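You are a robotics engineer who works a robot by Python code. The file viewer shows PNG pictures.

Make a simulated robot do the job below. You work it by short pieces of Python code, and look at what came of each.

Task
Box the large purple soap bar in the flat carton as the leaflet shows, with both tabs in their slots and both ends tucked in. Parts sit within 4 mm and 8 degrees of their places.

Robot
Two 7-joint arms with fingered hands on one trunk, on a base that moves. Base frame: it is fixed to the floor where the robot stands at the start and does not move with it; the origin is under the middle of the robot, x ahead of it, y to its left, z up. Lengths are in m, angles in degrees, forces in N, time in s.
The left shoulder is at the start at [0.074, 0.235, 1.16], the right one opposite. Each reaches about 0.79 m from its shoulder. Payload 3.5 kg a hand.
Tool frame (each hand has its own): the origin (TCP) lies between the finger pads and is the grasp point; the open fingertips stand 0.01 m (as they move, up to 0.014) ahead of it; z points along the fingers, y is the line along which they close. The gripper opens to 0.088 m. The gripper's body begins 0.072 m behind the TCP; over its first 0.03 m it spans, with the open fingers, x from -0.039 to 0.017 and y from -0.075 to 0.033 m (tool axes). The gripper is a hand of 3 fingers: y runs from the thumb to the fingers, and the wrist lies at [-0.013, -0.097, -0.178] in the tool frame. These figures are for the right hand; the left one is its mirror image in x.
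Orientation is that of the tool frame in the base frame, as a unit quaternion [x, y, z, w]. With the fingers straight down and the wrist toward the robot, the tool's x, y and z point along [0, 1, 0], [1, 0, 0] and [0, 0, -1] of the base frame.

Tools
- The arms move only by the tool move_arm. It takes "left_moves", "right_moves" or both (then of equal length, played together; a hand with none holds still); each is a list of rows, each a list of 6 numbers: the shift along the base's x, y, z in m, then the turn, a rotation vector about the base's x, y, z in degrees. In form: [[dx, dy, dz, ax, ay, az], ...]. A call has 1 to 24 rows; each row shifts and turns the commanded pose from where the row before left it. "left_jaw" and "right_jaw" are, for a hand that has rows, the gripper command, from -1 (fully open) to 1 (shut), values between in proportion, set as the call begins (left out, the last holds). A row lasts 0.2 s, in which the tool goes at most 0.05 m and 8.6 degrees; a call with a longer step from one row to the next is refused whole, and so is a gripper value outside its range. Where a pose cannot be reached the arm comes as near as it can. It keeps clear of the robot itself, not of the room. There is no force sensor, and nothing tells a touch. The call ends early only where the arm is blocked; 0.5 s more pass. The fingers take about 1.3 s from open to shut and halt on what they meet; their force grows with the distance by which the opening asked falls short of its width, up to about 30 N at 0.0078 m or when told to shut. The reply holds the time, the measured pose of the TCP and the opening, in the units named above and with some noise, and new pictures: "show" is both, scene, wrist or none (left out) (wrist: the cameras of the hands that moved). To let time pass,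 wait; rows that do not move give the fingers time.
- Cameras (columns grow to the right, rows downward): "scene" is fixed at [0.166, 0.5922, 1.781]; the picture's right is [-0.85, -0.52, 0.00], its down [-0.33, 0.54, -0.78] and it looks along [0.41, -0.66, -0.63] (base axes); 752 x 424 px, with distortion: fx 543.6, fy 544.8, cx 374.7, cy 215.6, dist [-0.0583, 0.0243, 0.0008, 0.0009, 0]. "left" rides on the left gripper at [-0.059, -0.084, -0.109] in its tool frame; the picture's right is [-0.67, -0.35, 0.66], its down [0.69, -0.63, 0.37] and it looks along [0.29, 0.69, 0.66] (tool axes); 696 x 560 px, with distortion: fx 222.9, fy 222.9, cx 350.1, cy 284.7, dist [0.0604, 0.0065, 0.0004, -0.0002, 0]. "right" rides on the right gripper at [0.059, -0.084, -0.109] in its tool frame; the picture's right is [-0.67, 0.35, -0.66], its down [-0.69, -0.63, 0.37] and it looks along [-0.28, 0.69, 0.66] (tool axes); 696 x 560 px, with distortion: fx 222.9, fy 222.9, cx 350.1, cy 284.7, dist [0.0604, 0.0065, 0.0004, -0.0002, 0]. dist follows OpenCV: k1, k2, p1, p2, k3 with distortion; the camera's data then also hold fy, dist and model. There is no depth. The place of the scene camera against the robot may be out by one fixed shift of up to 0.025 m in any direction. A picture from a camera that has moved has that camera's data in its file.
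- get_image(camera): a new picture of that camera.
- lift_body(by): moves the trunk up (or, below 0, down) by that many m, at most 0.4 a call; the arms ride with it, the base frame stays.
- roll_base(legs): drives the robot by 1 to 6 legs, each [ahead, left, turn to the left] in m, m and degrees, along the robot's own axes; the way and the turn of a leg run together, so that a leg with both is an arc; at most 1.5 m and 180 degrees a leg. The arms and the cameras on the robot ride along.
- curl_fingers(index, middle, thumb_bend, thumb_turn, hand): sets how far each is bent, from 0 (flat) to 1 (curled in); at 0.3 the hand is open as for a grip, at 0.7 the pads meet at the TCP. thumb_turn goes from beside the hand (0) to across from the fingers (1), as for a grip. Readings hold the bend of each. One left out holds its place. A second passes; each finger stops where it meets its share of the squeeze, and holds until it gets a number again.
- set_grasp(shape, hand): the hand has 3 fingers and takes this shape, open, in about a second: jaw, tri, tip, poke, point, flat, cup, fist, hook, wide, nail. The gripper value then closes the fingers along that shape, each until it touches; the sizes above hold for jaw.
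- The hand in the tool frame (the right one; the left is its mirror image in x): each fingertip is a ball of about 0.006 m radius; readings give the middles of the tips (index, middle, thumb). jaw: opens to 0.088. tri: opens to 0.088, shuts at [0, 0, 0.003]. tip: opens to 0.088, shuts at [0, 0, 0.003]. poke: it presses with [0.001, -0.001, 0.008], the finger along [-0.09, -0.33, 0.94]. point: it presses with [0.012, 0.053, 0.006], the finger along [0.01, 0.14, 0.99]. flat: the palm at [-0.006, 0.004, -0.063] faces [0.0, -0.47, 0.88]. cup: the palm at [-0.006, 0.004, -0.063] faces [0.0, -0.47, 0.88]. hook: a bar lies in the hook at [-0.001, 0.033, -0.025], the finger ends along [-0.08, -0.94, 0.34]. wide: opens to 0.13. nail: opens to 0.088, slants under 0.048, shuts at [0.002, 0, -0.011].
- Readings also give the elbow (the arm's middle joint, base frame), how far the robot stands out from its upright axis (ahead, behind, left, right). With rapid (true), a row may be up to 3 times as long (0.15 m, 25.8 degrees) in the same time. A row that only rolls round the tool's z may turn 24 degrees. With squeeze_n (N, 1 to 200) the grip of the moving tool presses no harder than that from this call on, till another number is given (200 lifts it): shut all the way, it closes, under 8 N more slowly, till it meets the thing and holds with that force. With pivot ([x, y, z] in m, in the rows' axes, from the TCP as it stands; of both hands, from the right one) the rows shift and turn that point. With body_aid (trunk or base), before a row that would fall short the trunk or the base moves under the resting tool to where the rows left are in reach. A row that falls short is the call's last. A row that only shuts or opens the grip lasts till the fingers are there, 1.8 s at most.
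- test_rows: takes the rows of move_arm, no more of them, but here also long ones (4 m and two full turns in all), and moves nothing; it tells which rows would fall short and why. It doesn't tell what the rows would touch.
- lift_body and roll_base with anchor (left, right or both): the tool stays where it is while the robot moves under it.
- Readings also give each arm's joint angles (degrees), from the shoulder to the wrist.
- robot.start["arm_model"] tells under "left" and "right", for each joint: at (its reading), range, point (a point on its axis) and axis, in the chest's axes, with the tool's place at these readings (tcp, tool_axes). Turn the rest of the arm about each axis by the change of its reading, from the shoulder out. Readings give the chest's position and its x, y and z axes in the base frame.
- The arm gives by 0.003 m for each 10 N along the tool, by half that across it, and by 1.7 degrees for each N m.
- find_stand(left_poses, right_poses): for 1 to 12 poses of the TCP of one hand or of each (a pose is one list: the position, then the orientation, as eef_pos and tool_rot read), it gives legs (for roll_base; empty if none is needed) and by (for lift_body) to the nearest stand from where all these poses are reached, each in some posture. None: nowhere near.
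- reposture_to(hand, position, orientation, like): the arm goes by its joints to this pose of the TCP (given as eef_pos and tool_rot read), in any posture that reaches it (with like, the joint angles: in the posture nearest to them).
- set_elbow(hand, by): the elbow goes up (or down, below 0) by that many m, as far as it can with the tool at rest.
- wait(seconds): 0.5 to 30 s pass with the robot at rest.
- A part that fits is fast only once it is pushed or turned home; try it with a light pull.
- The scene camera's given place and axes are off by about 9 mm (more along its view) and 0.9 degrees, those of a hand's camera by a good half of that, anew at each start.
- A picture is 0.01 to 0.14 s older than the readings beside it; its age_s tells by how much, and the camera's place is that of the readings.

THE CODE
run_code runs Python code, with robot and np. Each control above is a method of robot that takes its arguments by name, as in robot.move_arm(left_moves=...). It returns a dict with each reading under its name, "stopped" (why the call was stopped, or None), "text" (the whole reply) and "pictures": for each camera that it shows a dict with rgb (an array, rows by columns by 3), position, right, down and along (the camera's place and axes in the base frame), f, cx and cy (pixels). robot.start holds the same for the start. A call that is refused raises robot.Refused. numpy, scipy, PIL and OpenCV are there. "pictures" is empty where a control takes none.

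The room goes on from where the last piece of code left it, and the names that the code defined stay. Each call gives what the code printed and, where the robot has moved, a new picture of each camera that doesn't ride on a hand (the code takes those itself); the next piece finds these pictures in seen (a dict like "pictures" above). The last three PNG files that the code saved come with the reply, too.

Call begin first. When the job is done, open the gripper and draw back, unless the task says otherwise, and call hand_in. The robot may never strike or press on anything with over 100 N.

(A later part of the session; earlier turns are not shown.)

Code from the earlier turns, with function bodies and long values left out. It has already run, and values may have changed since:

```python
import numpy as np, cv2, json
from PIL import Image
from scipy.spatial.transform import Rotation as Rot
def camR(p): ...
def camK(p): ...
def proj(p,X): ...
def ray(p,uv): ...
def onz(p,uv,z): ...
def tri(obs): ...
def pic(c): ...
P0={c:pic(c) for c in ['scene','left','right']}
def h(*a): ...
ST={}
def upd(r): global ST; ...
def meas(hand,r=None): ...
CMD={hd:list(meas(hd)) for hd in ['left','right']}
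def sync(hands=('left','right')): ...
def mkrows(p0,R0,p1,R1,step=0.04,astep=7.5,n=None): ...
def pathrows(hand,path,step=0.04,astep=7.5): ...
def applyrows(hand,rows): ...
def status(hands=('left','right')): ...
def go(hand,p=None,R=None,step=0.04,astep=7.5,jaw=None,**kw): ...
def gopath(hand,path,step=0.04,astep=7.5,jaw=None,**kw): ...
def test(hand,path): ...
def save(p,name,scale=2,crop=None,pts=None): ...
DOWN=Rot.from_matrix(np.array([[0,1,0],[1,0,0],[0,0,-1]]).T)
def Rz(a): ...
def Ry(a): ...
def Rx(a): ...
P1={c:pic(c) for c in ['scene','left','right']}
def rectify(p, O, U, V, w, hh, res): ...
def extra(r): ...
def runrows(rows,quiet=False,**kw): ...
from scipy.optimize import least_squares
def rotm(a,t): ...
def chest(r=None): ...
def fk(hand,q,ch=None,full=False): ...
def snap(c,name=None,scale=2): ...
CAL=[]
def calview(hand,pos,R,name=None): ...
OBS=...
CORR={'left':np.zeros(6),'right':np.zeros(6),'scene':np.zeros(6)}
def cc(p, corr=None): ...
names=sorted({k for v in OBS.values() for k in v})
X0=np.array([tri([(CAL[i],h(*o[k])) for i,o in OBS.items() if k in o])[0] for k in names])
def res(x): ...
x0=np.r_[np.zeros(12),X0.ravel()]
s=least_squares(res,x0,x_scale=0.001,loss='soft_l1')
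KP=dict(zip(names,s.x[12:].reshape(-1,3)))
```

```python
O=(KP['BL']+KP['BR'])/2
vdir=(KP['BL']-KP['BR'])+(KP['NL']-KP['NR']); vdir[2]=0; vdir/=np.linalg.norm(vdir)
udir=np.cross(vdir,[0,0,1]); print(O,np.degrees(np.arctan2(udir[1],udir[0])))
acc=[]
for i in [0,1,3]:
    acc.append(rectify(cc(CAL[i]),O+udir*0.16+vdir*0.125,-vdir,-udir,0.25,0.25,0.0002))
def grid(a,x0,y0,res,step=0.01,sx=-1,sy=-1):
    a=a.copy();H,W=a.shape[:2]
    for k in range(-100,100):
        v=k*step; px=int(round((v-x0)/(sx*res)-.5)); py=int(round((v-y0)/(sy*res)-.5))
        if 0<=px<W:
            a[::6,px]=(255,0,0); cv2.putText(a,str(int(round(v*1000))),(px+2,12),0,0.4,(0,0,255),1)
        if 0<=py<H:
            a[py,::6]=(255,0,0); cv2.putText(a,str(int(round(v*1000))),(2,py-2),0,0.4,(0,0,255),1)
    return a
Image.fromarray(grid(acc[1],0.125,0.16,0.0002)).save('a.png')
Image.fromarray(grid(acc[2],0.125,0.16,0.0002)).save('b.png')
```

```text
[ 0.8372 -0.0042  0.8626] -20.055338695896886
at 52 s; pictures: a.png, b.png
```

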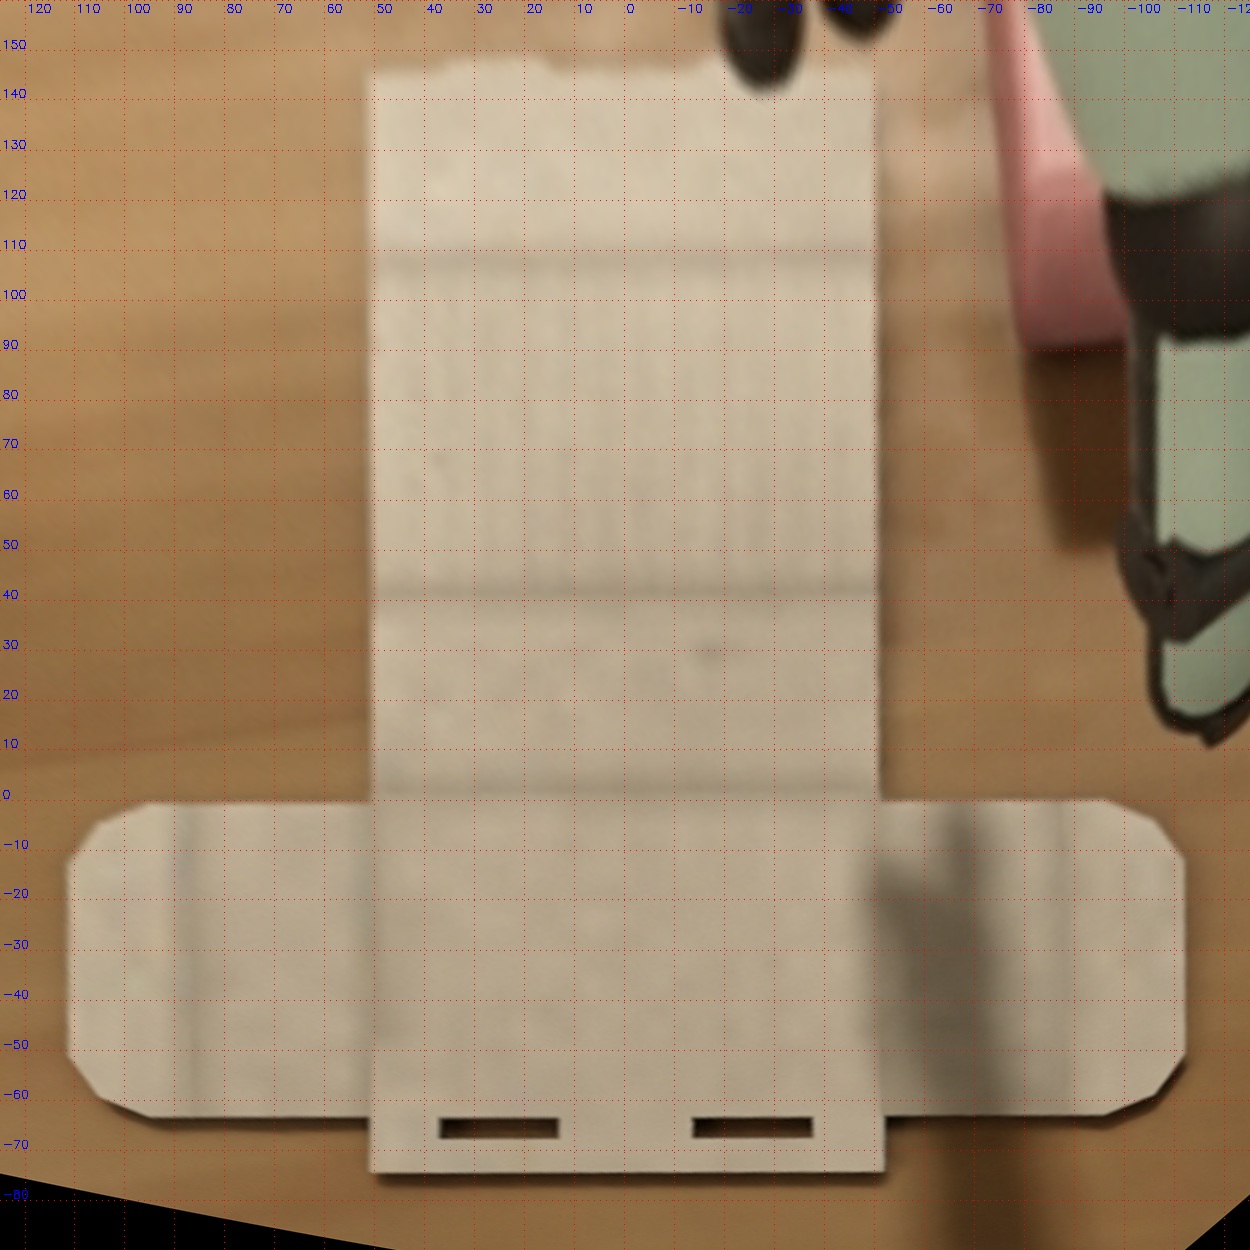

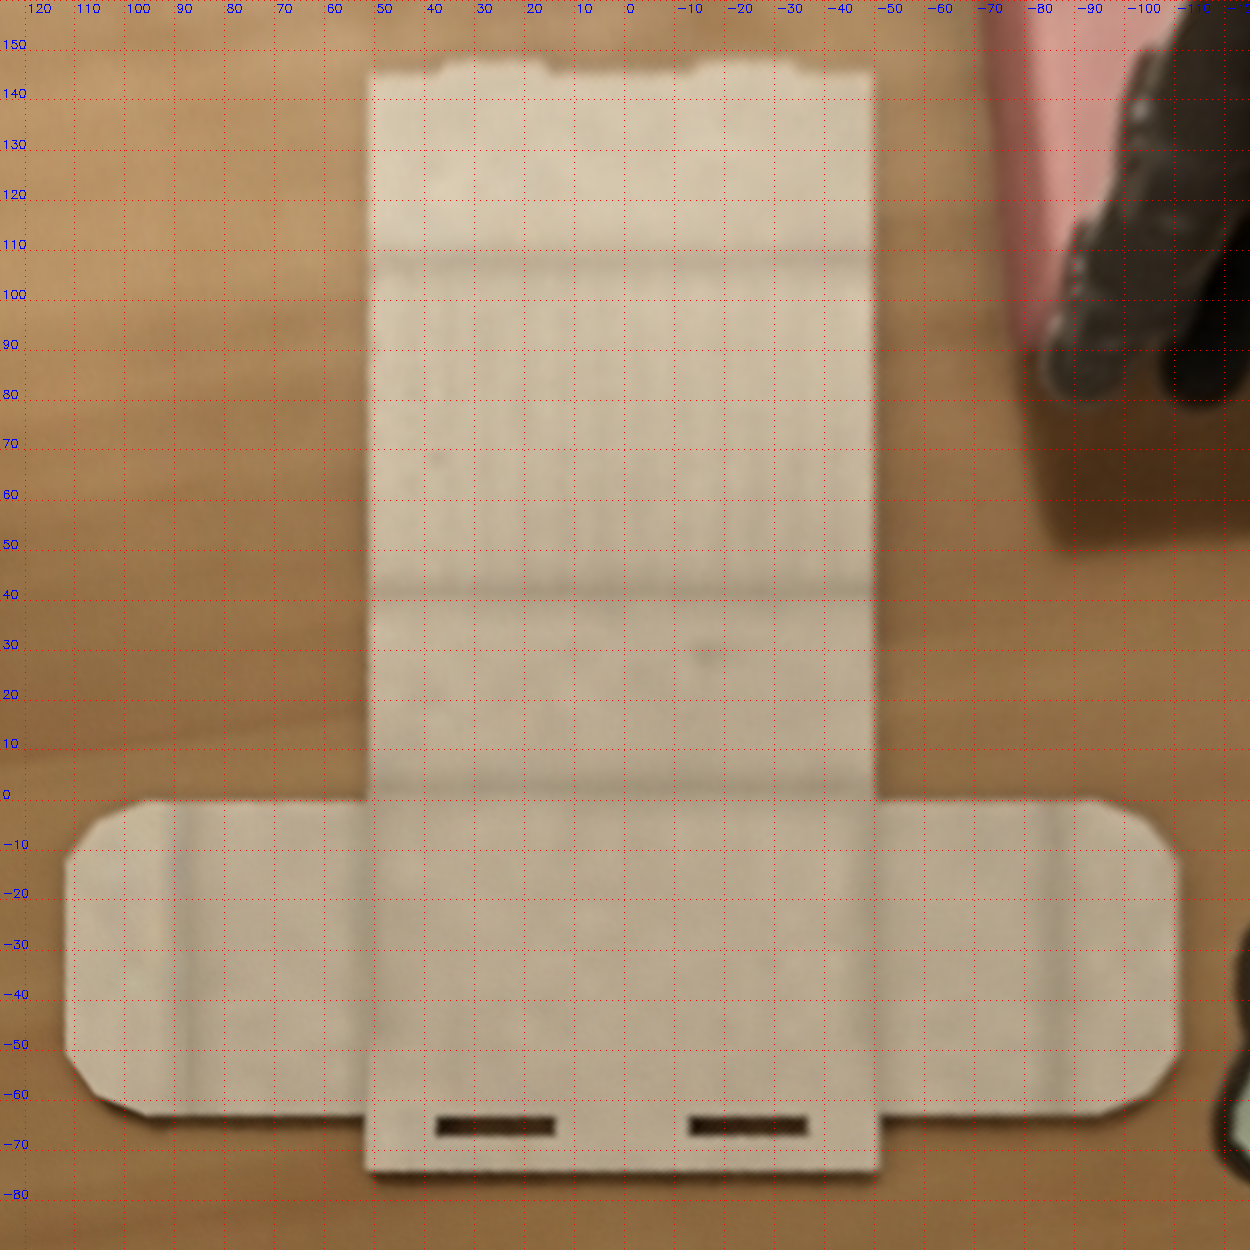

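```python
# scene camera calibration
S=P0['scene']; S['cam']='scene'
def hb(u,v): return np.array([190+(u+.5)/7-.5,200+(v+.5)/7-.5])
sobs=[(KP['NL'],hb(443,798)),(KP['NR'],hb(720,652)),(KP['FL'],hb(149,415)),(KP['FR'],hb(400,299)),(KP['BL'],hb(335,661)),(KP['BR'],hb(610,525)),(KP['LB'],hb(795,205)),(KP['LC'],hb(439,15)),(KP['LT'],np.array([235+(84+.5)/6-.5,55+(402+.5)/6-.5]))]
def rs(c):
    p=cc(S,c)
    return np.r_[(proj(p,[a for a,b in sobs])-np.array([b for a,b in sobs])).ravel(),c[:3]/0.015*0.4,c[3:]/0.016*0.4]
s=least_squares(rs,np.zeros(6),x_scale=0.001);CORR['scene']=s.x;print(s.x,np.round(s.fun,1))
# soap silhouette fit
def purple_mask(rgb):
    a=rgb.astype(float); return ((a[...,2]-a[...,1])/(a.sum(2)+20))
def soap_pts(x,rad=0.003):
    cx,cy,yaw,l,w,hh,z0=x
    sp=np.array([[np.cos(a)*np.cos(b),np.sin(a)*np.cos(b),np.sin(b)] for a in np.radians(np.arange(0,360,22.5)) for b in np.radians([-90,-60,-30,0,30,60,90])])*rad
    c=np.array([[sx*(w/2-rad),sy*(l/2-rad),z] for sx in(-1,1) for sy in(-1,1) for z in (rad,hh-rad)])
    P=(c[:,None]+sp[None]).reshape(-1,3)
    return Rz(yaw).apply(P)+[cx,cy,z0]
from scipy.spatial import ConvexHull
def undist(p,uv):
    return cv2.undistortPointsIter(np.array(uv,float).reshape(-1,1,2),camK(p),np.array(p['dist'],float),None,None,(3,100,1e-9)).reshape(-1,2)
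def soap_contour(p,seed):
    a=cv2.resize(p['rgb'],None,fx=3,fy=3,interpolation=cv2.INTER_CUBIC)
    m=(purple_mask(cv2.GaussianBlur(a,(0,0),1.5))>-0.01).astype(np.uint8)
    n,lab=cv2.connectedComponents(m);u,v=(proj(p,seed)[0]+.5)*3
    m=(lab==lab[int(v),int(u)]).astype(np.uint8)
    c=max(cv2.findContours(m,cv2.RETR_EXTERNAL,cv2.CHAIN_APPROX_NONE)[0],key=len)[::5,0]
    return undist(p,(c+.5)/3-.5)
def hulldist(p,P,pts):
    Xc=(P-p['position'])@camR(p).T;n=Xc[:,:2]/Xc[:,2:]
    E=ConvexHull(n).equations
    return (pts@E[:,:2].T+E[:,2]).max(1)*p['f']
sv=[cc(CAL[i]) for i in (5,6,7)]+[cc(dict(P1['right'],cam='right')),cc(dict(P1['scene'],cam='scene'))]
seed=onz(sv[1],h(350,690),0.895)[0];print(seed)
cs=[soap_contour(p,seed) for p in sv]
def rsoap(x): return np.concatenate([hulldist(p,soap_pts(x),c)*(1 if i<3 else 0.5) for i,(p,c) in enumerate(zip(sv,cs))])
s=least_squares(rsoap,[seed[0],seed[1],-58,0.095,0.06,0.035,0.86],x_scale=[.001,.001,1,.001,.001,.001,.001],loss='soft_l1')
print(s.x,np.sqrt(np.mean(s.fun**2)));SOAP=s.x
```

```text
[ 0.0137  0.0181 -0.0131  0.0054 -0.0004 -0.0079] [-0.   0.3  0.4  0.1 -0.3  0.3  0.2  0.1 -0.2 -0.1 -0.4 -0.3  0.1 -0.8 -0.2  0.   0.4  0.4  0.4  0.5 -0.4  0.1 -0.  -0.2]
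[ 0.5973 -0.3891  0.895 ]
[  0.6037  -0.3915 -61.1103   0.0941   0.0604   0.0204   0.8681] 0.7501913407910262
at 52 s; pictures: none, as the robot has not moved
```

```python
def box_edges(x):
    cx,cy,yaw,l,w,hh,z0=x
    c={(a,b,d):Rz(yaw).apply([a*w/2,b*l/2,d*hh])+[cx,cy,z0] for a in(-1,1) for b in(-1,1) for d in (0,1)}
    return [(c[k],c[j]) for k in c for j in c if k<j and sum(x!=y for x,y in zip(k,j))==1]
def overlay(p,edges,center,half=70,scale=5,col=(255,0,0),gain=1.0):
    u,v=proj(p,center)[0];x0=int(u-half);y0=int(v-half)
    big=np.zeros((2*half,2*half,3),np.uint8)
    M=np.array([[1/scale,0,x0+0.5/scale-.5],[0,1/scale,y0+0.5/scale-.5]])
    a=cv2.warpAffine(p['rgb'],M,(2*half*scale,2*half*scale),flags=cv2.INTER_CUBIC|cv2.WARP_INVERSE_MAP)
    a=np.clip(a*gain,0,255).astype(np.uint8)
    for A,B in edges:
        X=np.linspace(A,B,max(3,int(np.linalg.norm(A-B)/0.002)))
        if (((X-p['position'])@p['along'])<0.01).any(): continue
        for uu,vv in proj(p,X):
            if abs(uu)<3000 and abs(vv)<3000: cv2.circle(a,(int((uu-x0+.5)*scale),int((vv-y0+.5)*scale)),1,col,-1)
    return a
ims=[overlay(p,box_edges(SOAP),seed,hf,sc,gain=1.5) for p,hf,sc in zip(sv,[90,90,60,45,30],[3,3,4,6,9])]
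ims=[cv2.resize(i,(540,540)) for i in ims]+[np.zeros((540,540,3),np.uint8)]
Image.fromarray(np.vstack([np.hstack(ims[:3]),np.hstack(ims[3:])])).save('a.png')
```

```text
at 52 s; pictures: a.png
```

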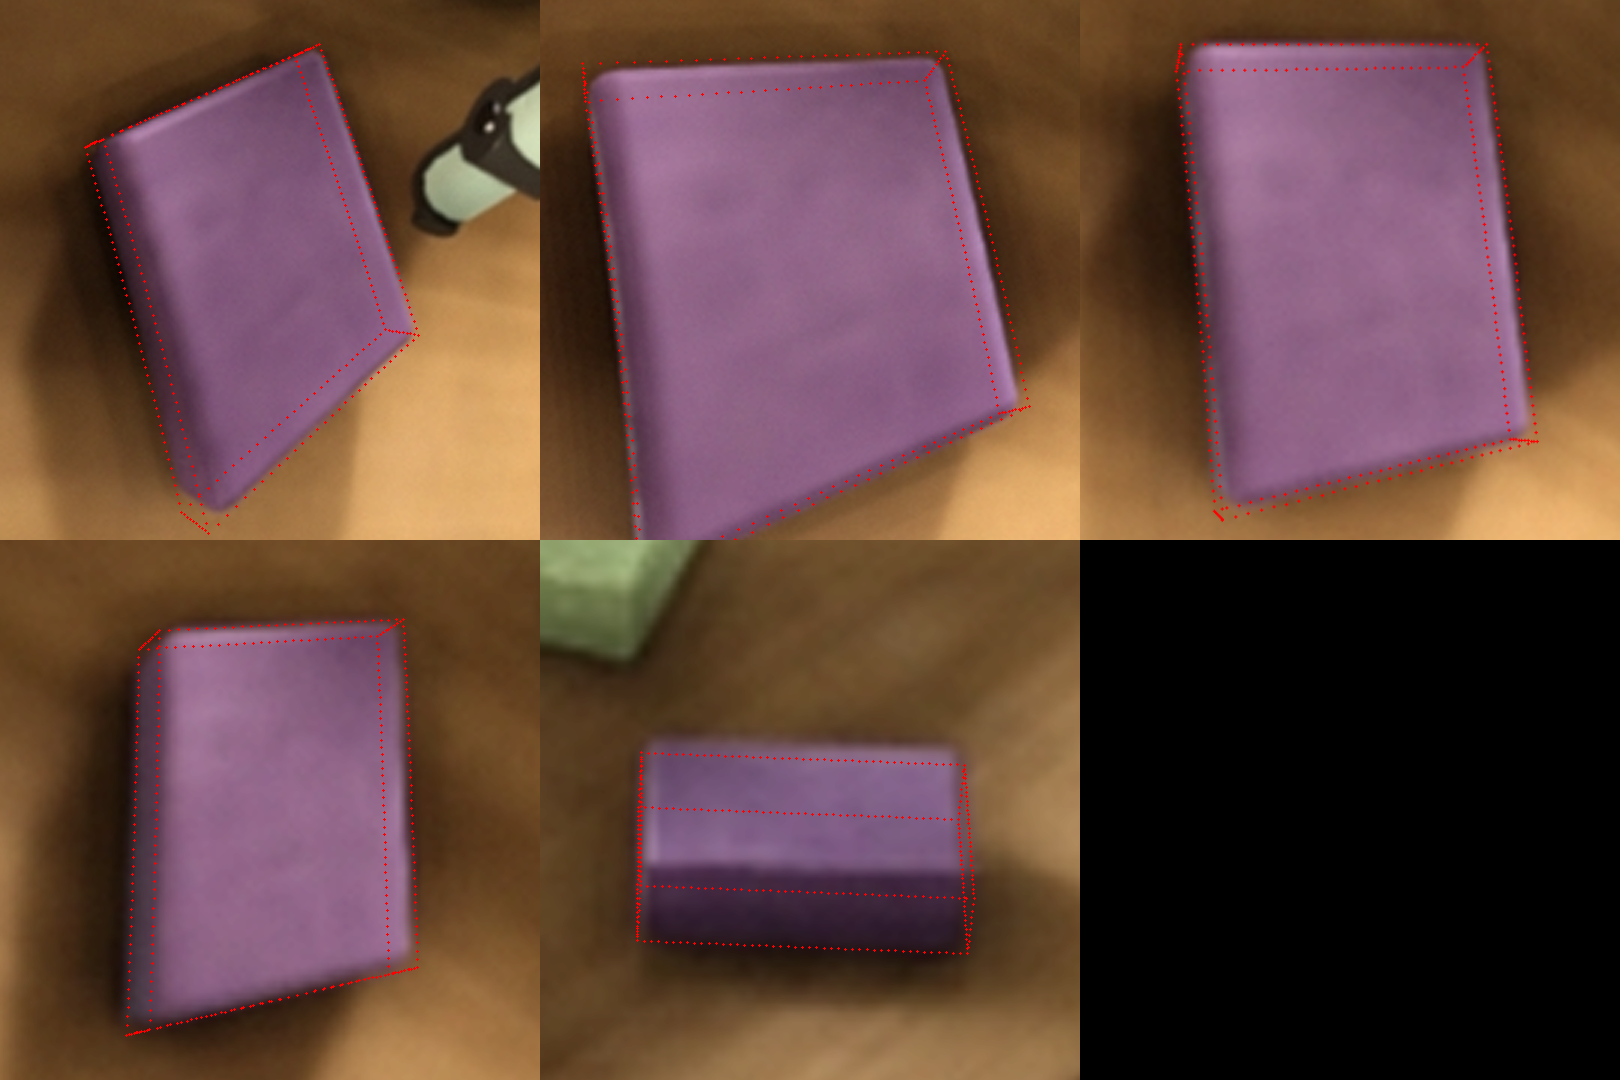

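```python
go('right',[0.62,-0.30,1.05],Rz(-25)*DOWN)
def tips(hand): return np.array(ST[hand+'_fingertips'])
def handcrop(p,scale=4):
    a=p['rgb'][220:440,260:480] if p['cam']=='right' else p['rgb'][220:440,230:450]
    return np.clip(cv2.resize(a,None,fx=scale,fy=scale,interpolation=cv2.INTER_CUBIC)*1.5,0,255).astype(np.uint8)
ims=[]
r=upd(robot.set_grasp(shape='nail',hand='right'));print(r['right_bend'],tips('right').tolist(),r['right_width'])
for j in [-0.5,-0.1,0.3,0.7,1.0]:
    r=upd(robot.move_arm(right_moves=[[0]*6],right_jaw=j));print(j,r['right_bend'],tips('right').tolist(),r['right_width'])
    ims.append(handcrop(snap('right'),3))
Image.fromarray(np.vstack([np.hstack(ims[:2]),np.hstack(ims[2:4])])).save('a.png')
```

```text
right pos [ 0.6181 -0.2989  1.0525] err mm [-1.9  1.1  2.5] rot err [-0.4 -0.2 -0.1] w 0.0878 q [127.6, 100.5, -111.6, 139.2, -131.1, 76.9, -126.1]
[0.3, 0.91, 0.33, 0.97] [[0.0009, 0.0488, 0.0024], [-0.0075, -0.0028, -0.0382], [0.0002, -0.0499, 0.0004]] 0.0878
-0.5 [0.51, 0.95, 0.42, 1.0] [[-0.0005, 0.028, 0.0011], [-0.008, -0.0028, -0.0421], [-0.0003, -0.0277, 0.0026]] 0.0681
-0.1 [0.55, 0.93, 0.38, 1.0] [[0.0, 0.0286, -0.01], [-0.0076, -0.0032, -0.0396], [0.0001, -0.0304, -0.0114]] 0.0486
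0.3 [0.65, 0.93, 0.46, 1.0] [[0.0009, 0.0221, -0.0102], [-0.0072, -0.0029, -0.0394], [0.0004, -0.0223, -0.0122]] 0.0318
0.7 [0.73, 0.93, 0.5, 1.0] [[0.0022, 0.0126, -0.0106], [-0.0069, -0.0033, -0.0402], [0.0018, -0.0134, -0.0122]] 0.014
1.0 [0.76, 0.93, 0.56, 1.0] [[0.0027, 0.004, -0.0107], [-0.0066, -0.0037, -0.0391], [0.003, -0.0049, -0.0115]] 0.0
at 61 s; pictures: scene, a.png
```

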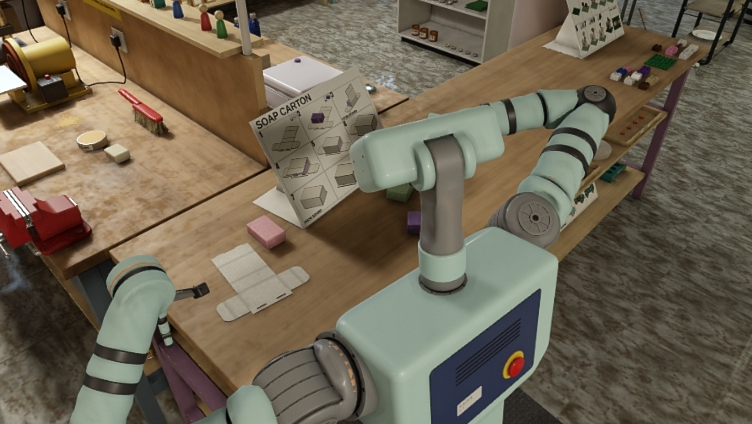

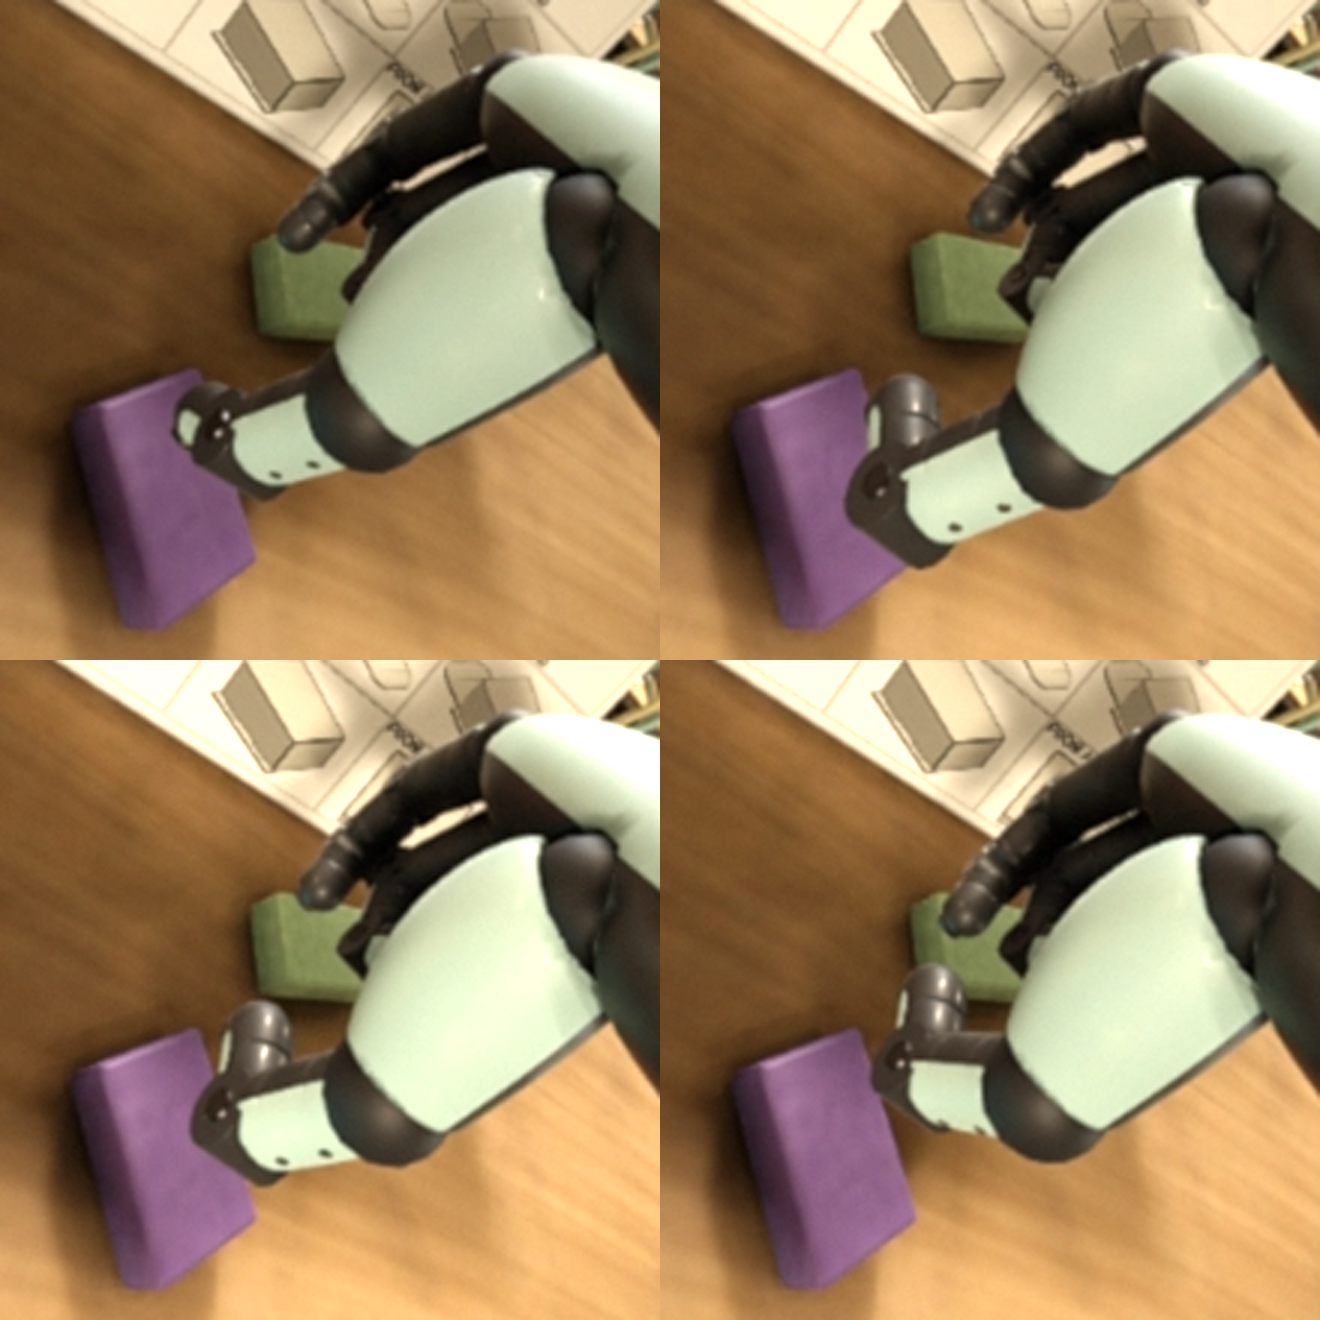

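```python
def wtips(hand):
    p,R=meas(hand); return R.apply(tips(hand))+p
YAW=-20.05
go('right',[0.72,-0.14,0.95],Rz(YAW)*DOWN,jaw=0.3)
go('right',[0.72,-0.14,0.866])
print(tips('right').tolist())
for k in range(14):
    go('right',CMD['right'][0]+[0,0,-0.001],quiet=True)
    p,R=meas('right');print(round(CMD['right'][0][2],4),p,tips('right')[[0,2]].tolist(),wtips('right')[[0,2],2])
    if p[2]-CMD['right'][0][2]>0.003: break
snap('right','a.png')
```

```text
right pos [ 0.7216 -0.1401  0.9483] err mm [ 1.6 -0.1 -1.7] rot err [-0.2 -0.3  0.1] w 0.0306 q [112.9, 54.0, -107.3, 125.6, -147.6, 78.2, -92.6]
right pos [ 0.7203 -0.1409  0.8669] err mm [ 0.3 -0.9  0.9] rot err [-0.3 -0.2  0.1] w 0.0306 q [102.9, 47.7, -111.5, 121.2, -160.6, 77.2, -85.1]
[[0.0013, 0.0213, -0.0099], [-0.0066, -0.0037, -0.0391], [0.0015, -0.0225, -0.0125]]
0.865 [ 0.7207 -0.141   0.8665] [[0.0013, 0.0213, -0.0099], [0.0015, -0.0225, -0.0125]] [0.8765 0.8789]
0.864 [ 0.7203 -0.1399  0.865 ] [[0.0013, 0.0213, -0.0099], [0.0015, -0.0225, -0.0125]] [0.875  0.8774]
0.863 [ 0.7207 -0.14    0.8645] [[0.0013, 0.0213, -0.0099], [0.0015, -0.0225, -0.0125]] [0.8745 0.8769]
0.862 [ 0.7204 -0.1412  0.8626] [[0.0013, 0.0213, -0.0099], [0.0015, -0.0225, -0.0125]] [0.8726 0.875 ]
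0.861 [ 0.7208 -0.1413  0.8622] [[0.0013, 0.0213, -0.0099], [0.0015, -0.0225, -0.0125]] [0.8722 0.8746]
0.86 [ 0.7213 -0.1416  0.861 ] [[0.0013, 0.0213, -0.0099], [0.0015, -0.0225, -0.0125]] [0.871  0.8734]
0.859 [ 0.7207 -0.1392  0.861 ] [[0.0013, 0.0213, -0.0099], [0.0015, -0.0225, -0.0125]] [0.871  0.8734]
0.858 [ 0.7201 -0.1404  0.8581] [[0.0013, 0.0213, -0.0099], [0.0015, -0.0225, -0.0125]] [0.8681 0.8705]
0.857 [ 0.7198 -0.1412  0.8568] [[0.0013, 0.0213, -0.0099], [0.0015, -0.0225, -0.0125]] [0.8668 0.8692]
0.856 [ 0.7198 -0.1403  0.8564] [[0.0013, 0.0213, -0.0099], [0.0015, -0.0225, -0.0125]] [0.8664 0.8688]
0.855 [ 0.7192 -0.1409  0.8553] [[0.0014, 0.0216, -0.0102], [0.0015, -0.0225, -0.0125]] [0.8656 0.8677]
0.854 [ 0.7196 -0.141   0.8551] [[0.001, 0.021, -0.0113], [0.0015, -0.0225, -0.0125]] [0.8665 0.8675]
0.853 [ 0.7196 -0.1411  0.8551] [[0.001, 0.021, -0.0113], [0.0015, -0.0225, -0.0125]] [0.8665 0.8675]
0.852 [ 0.7193 -0.1409  0.8548] [[0.0008, 0.0219, -0.0116], [0.0015, -0.0225, -0.0125]] [0.8666 0.8671]
at 71 s; pictures: scene, a.png
```

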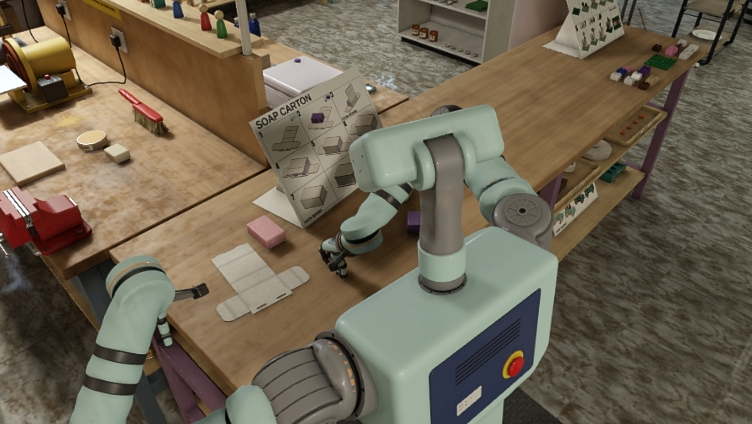

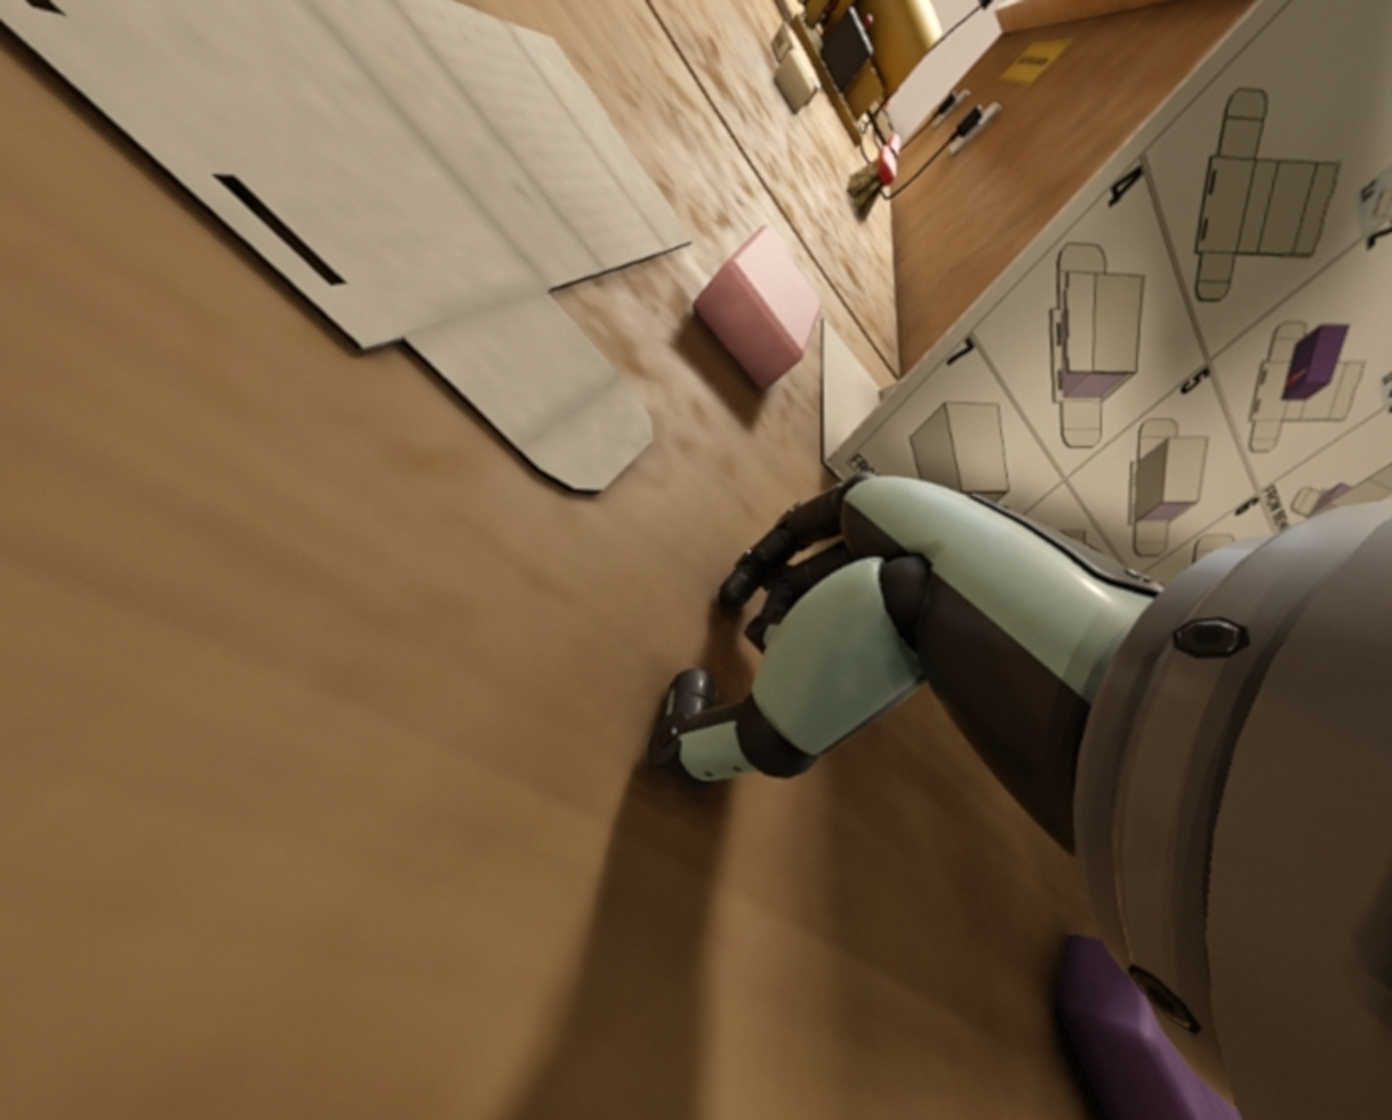

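```python
ZT=0.860
go('right',[0.72,-0.14,0.97])
upd(robot.set_grasp(shape='jaw',hand='right'))
Rg=Rz(-61)*DOWN
print(test('right',[([0.64,-0.30,0.97],Rz(-45)*DOWN),([0.604,-0.39,0.95],Rg),([0.604,-0.39,0.878],Rg)])['text'])
p1=calview('right',[0.62,-0.30,0.95],Rz(-55)*DOWN,'a.png')
p2=calview('right',[0.604,-0.39,0.94],Rg,'b.png')
```

```text
right pos [ 0.718  -0.1405  0.9713] err mm [-2.  -0.5  1.3] rot err [-0.2 -0.1  0.1] w 0.031 q [115.8, 55.8, -106.1, 126.9, -144.2, 78.7, -94.6]
every row is in reach
right fingertips at the last pose, as now bent (base frame): [[0.632, -0.43, 0.877], [0.618, -0.436, 0.875], [0.58, -0.346, 0.877]]
right pos [ 0.6186 -0.3016  0.9482] err mm [-1.4 -1.6 -1.8] rot err [-0.   0.   0.2] w 0.0881 q [113.5, 81.6, -117.7, 138.7, -153.7, 91.9, -83.6]
right pos [ 0.6024 -0.3912  0.9374] err mm [-1.6 -1.2 -2.6] rot err [0.  0.  0.4] w 0.0881 q [111.5, 93.7, -121.9, 131.2, -152.9, 82.4, -90.6]
at 76 s; pictures: scene, a.png, b.png
```

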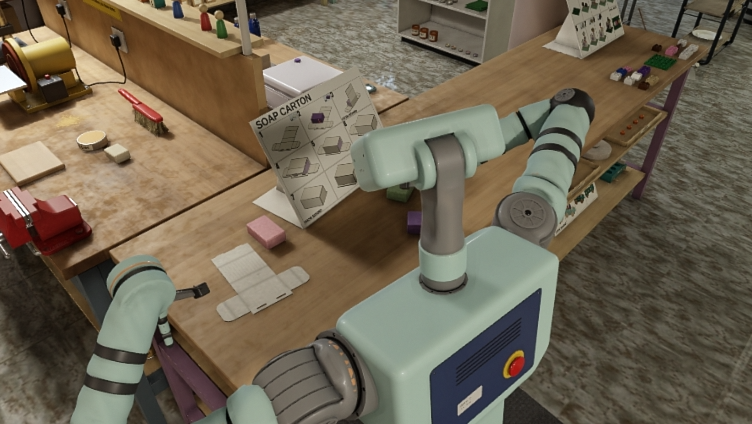

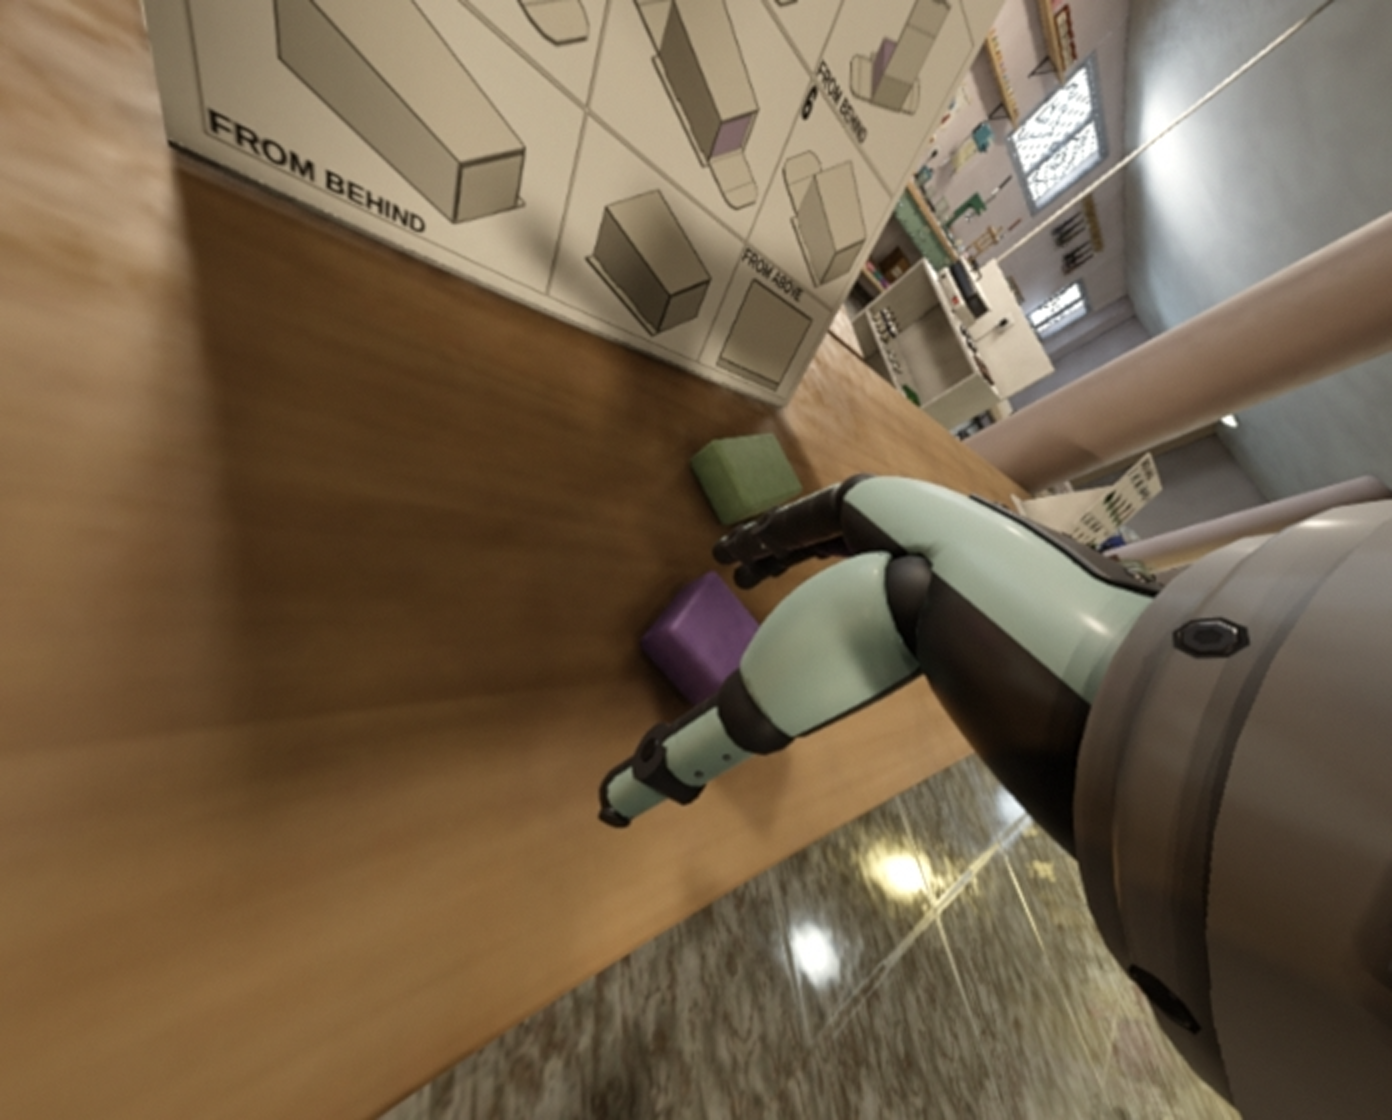

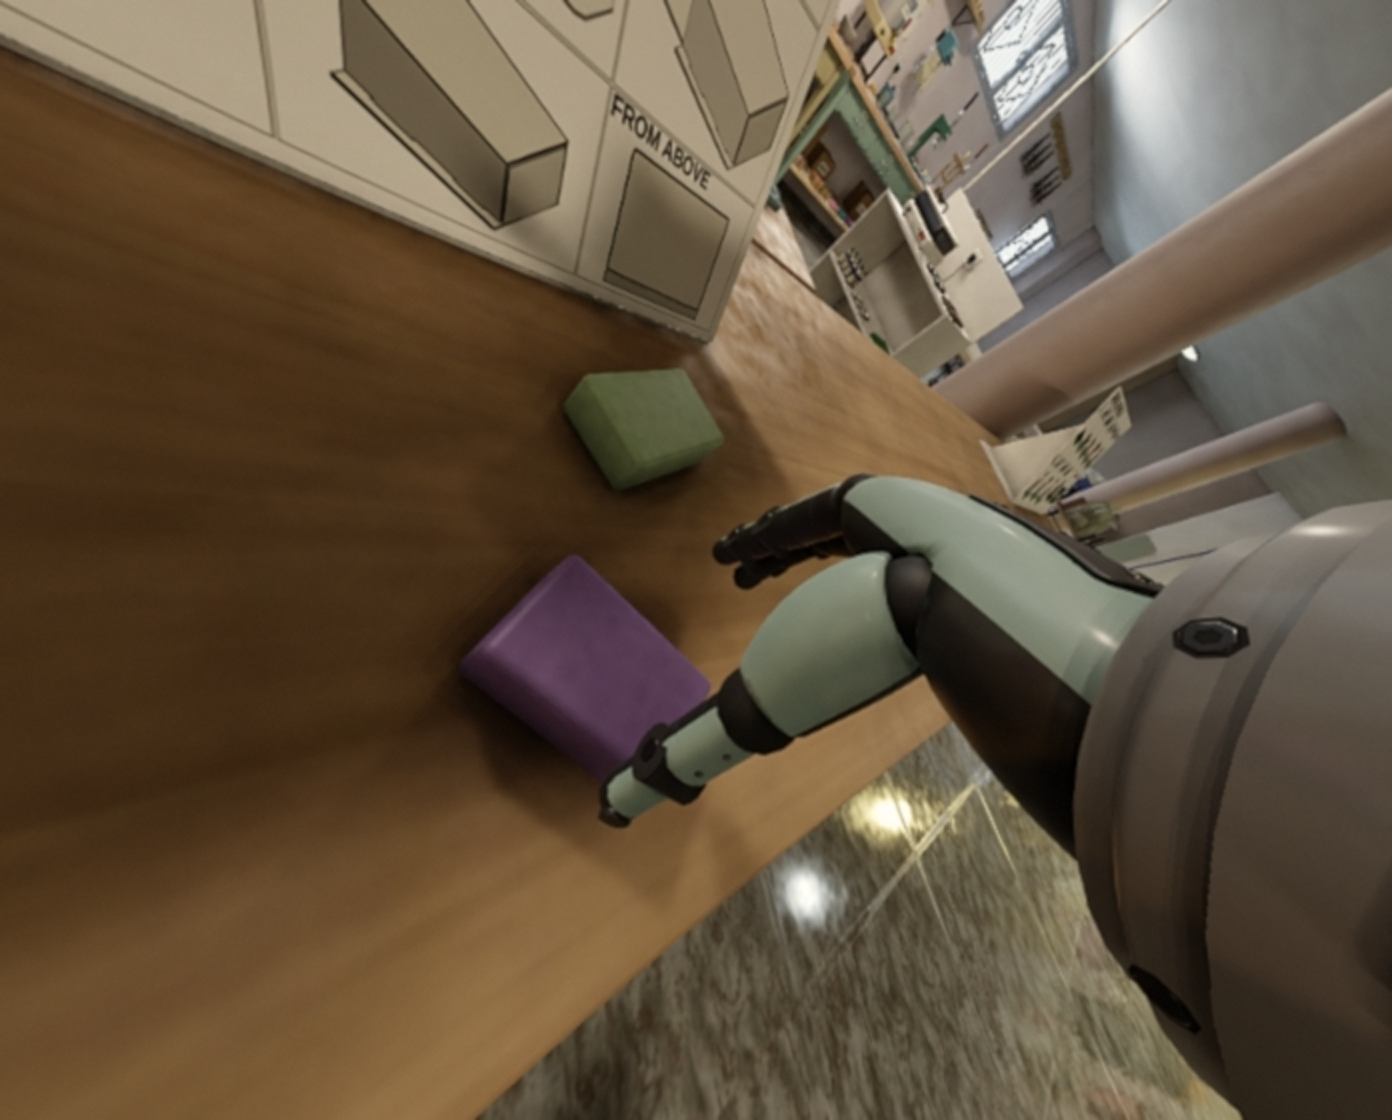

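```python
def soap_contour(p,seed,thr=-0.01):
    a=cv2.resize(p['rgb'],None,fx=3,fy=3,interpolation=cv2.INTER_CUBIC)
    g=cv2.GaussianBlur(a,(0,0),1.5).astype(float)
    sc=(g[...,2]-g[...,1])/(g.sum(2)+20)
    m=(sc>thr)&(g[...,0]>g[...,1]*1.15)
    m=cv2.morphologyEx(m.astype(np.uint8),cv2.MORPH_OPEN,np.ones((5,5)))
    n,lab=cv2.connectedComponents(m);u,v=(proj(p,seed)[0]+.5)*3
    m=(lab==lab[int(v),int(u)]).astype(np.uint8)
    c=max(cv2.findContours(m,cv2.RETR_EXTERNAL,cv2.CHAIN_APPROX_NONE)[0],key=len)[:,0]
    hull=cv2.convexHull(c)
    c=np.array([q for q in c[::5] if cv2.pointPolygonTest(hull,(float(q[0]),float(q[1])),True)<2.5])
    return undist(p,(c+.5)/3-.5)
go('right',[0.604,-0.3915,0.879],Rg,step=0.015)
upd(robot.wait(seconds=0.5));p3=snap('right','a.png')
sv=[cc(CAL[i]) for i in (5,6,7)]+[cc(p1),cc(p2),cc(p3)]
seed=np.array([0.604,-0.39,0.89])+Rz(-61).apply([0,0.025,0])
cs=[soap_contour(p,seed) for p in sv]
def rsoap(x): return np.concatenate([hulldist(p,soap_pts(list(x)+[ZT]),c) for i,(p,c) in enumerate(zip(sv,cs))])
s=least_squares(rsoap,[0.604,-0.39,-61,0.094,0.06,0.03],x_scale=[.001,.001,1,.001,.001,.001],loss='cauchy',f_scale=0.7)
SOAP=np.r_[s.x,ZT];print(SOAP,np.median(abs(s.fun)))
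ims=[cv2.resize(overlay(p,box_edges(SOAP),SOAP[[0,1,6]]+[0,0,0.02],hf,4,gain=1.5),(540,540)) for p,hf in zip(sv,[90,110,60,45,70,90])]
Image.fromarray(np.vstack([np.hstack(ims[:3]),np.hstack(ims[3:])])).save('b.png')
```

```text
right pos [ 0.6031 -0.3919  0.8793] err mm [-0.9 -0.4  0.3] rot err [-0.1  0.1  0.3] w 0.0881 q [101.4, 87.4, -122.5, 127.8, -160.6, 77.9, -79.8]
[  0.604   -0.392  -61.1259   0.0946   0.0599   0.0279   0.86  ] 0.6589180288244024
at 79 s; pictures: scene, a.png, b.png
```

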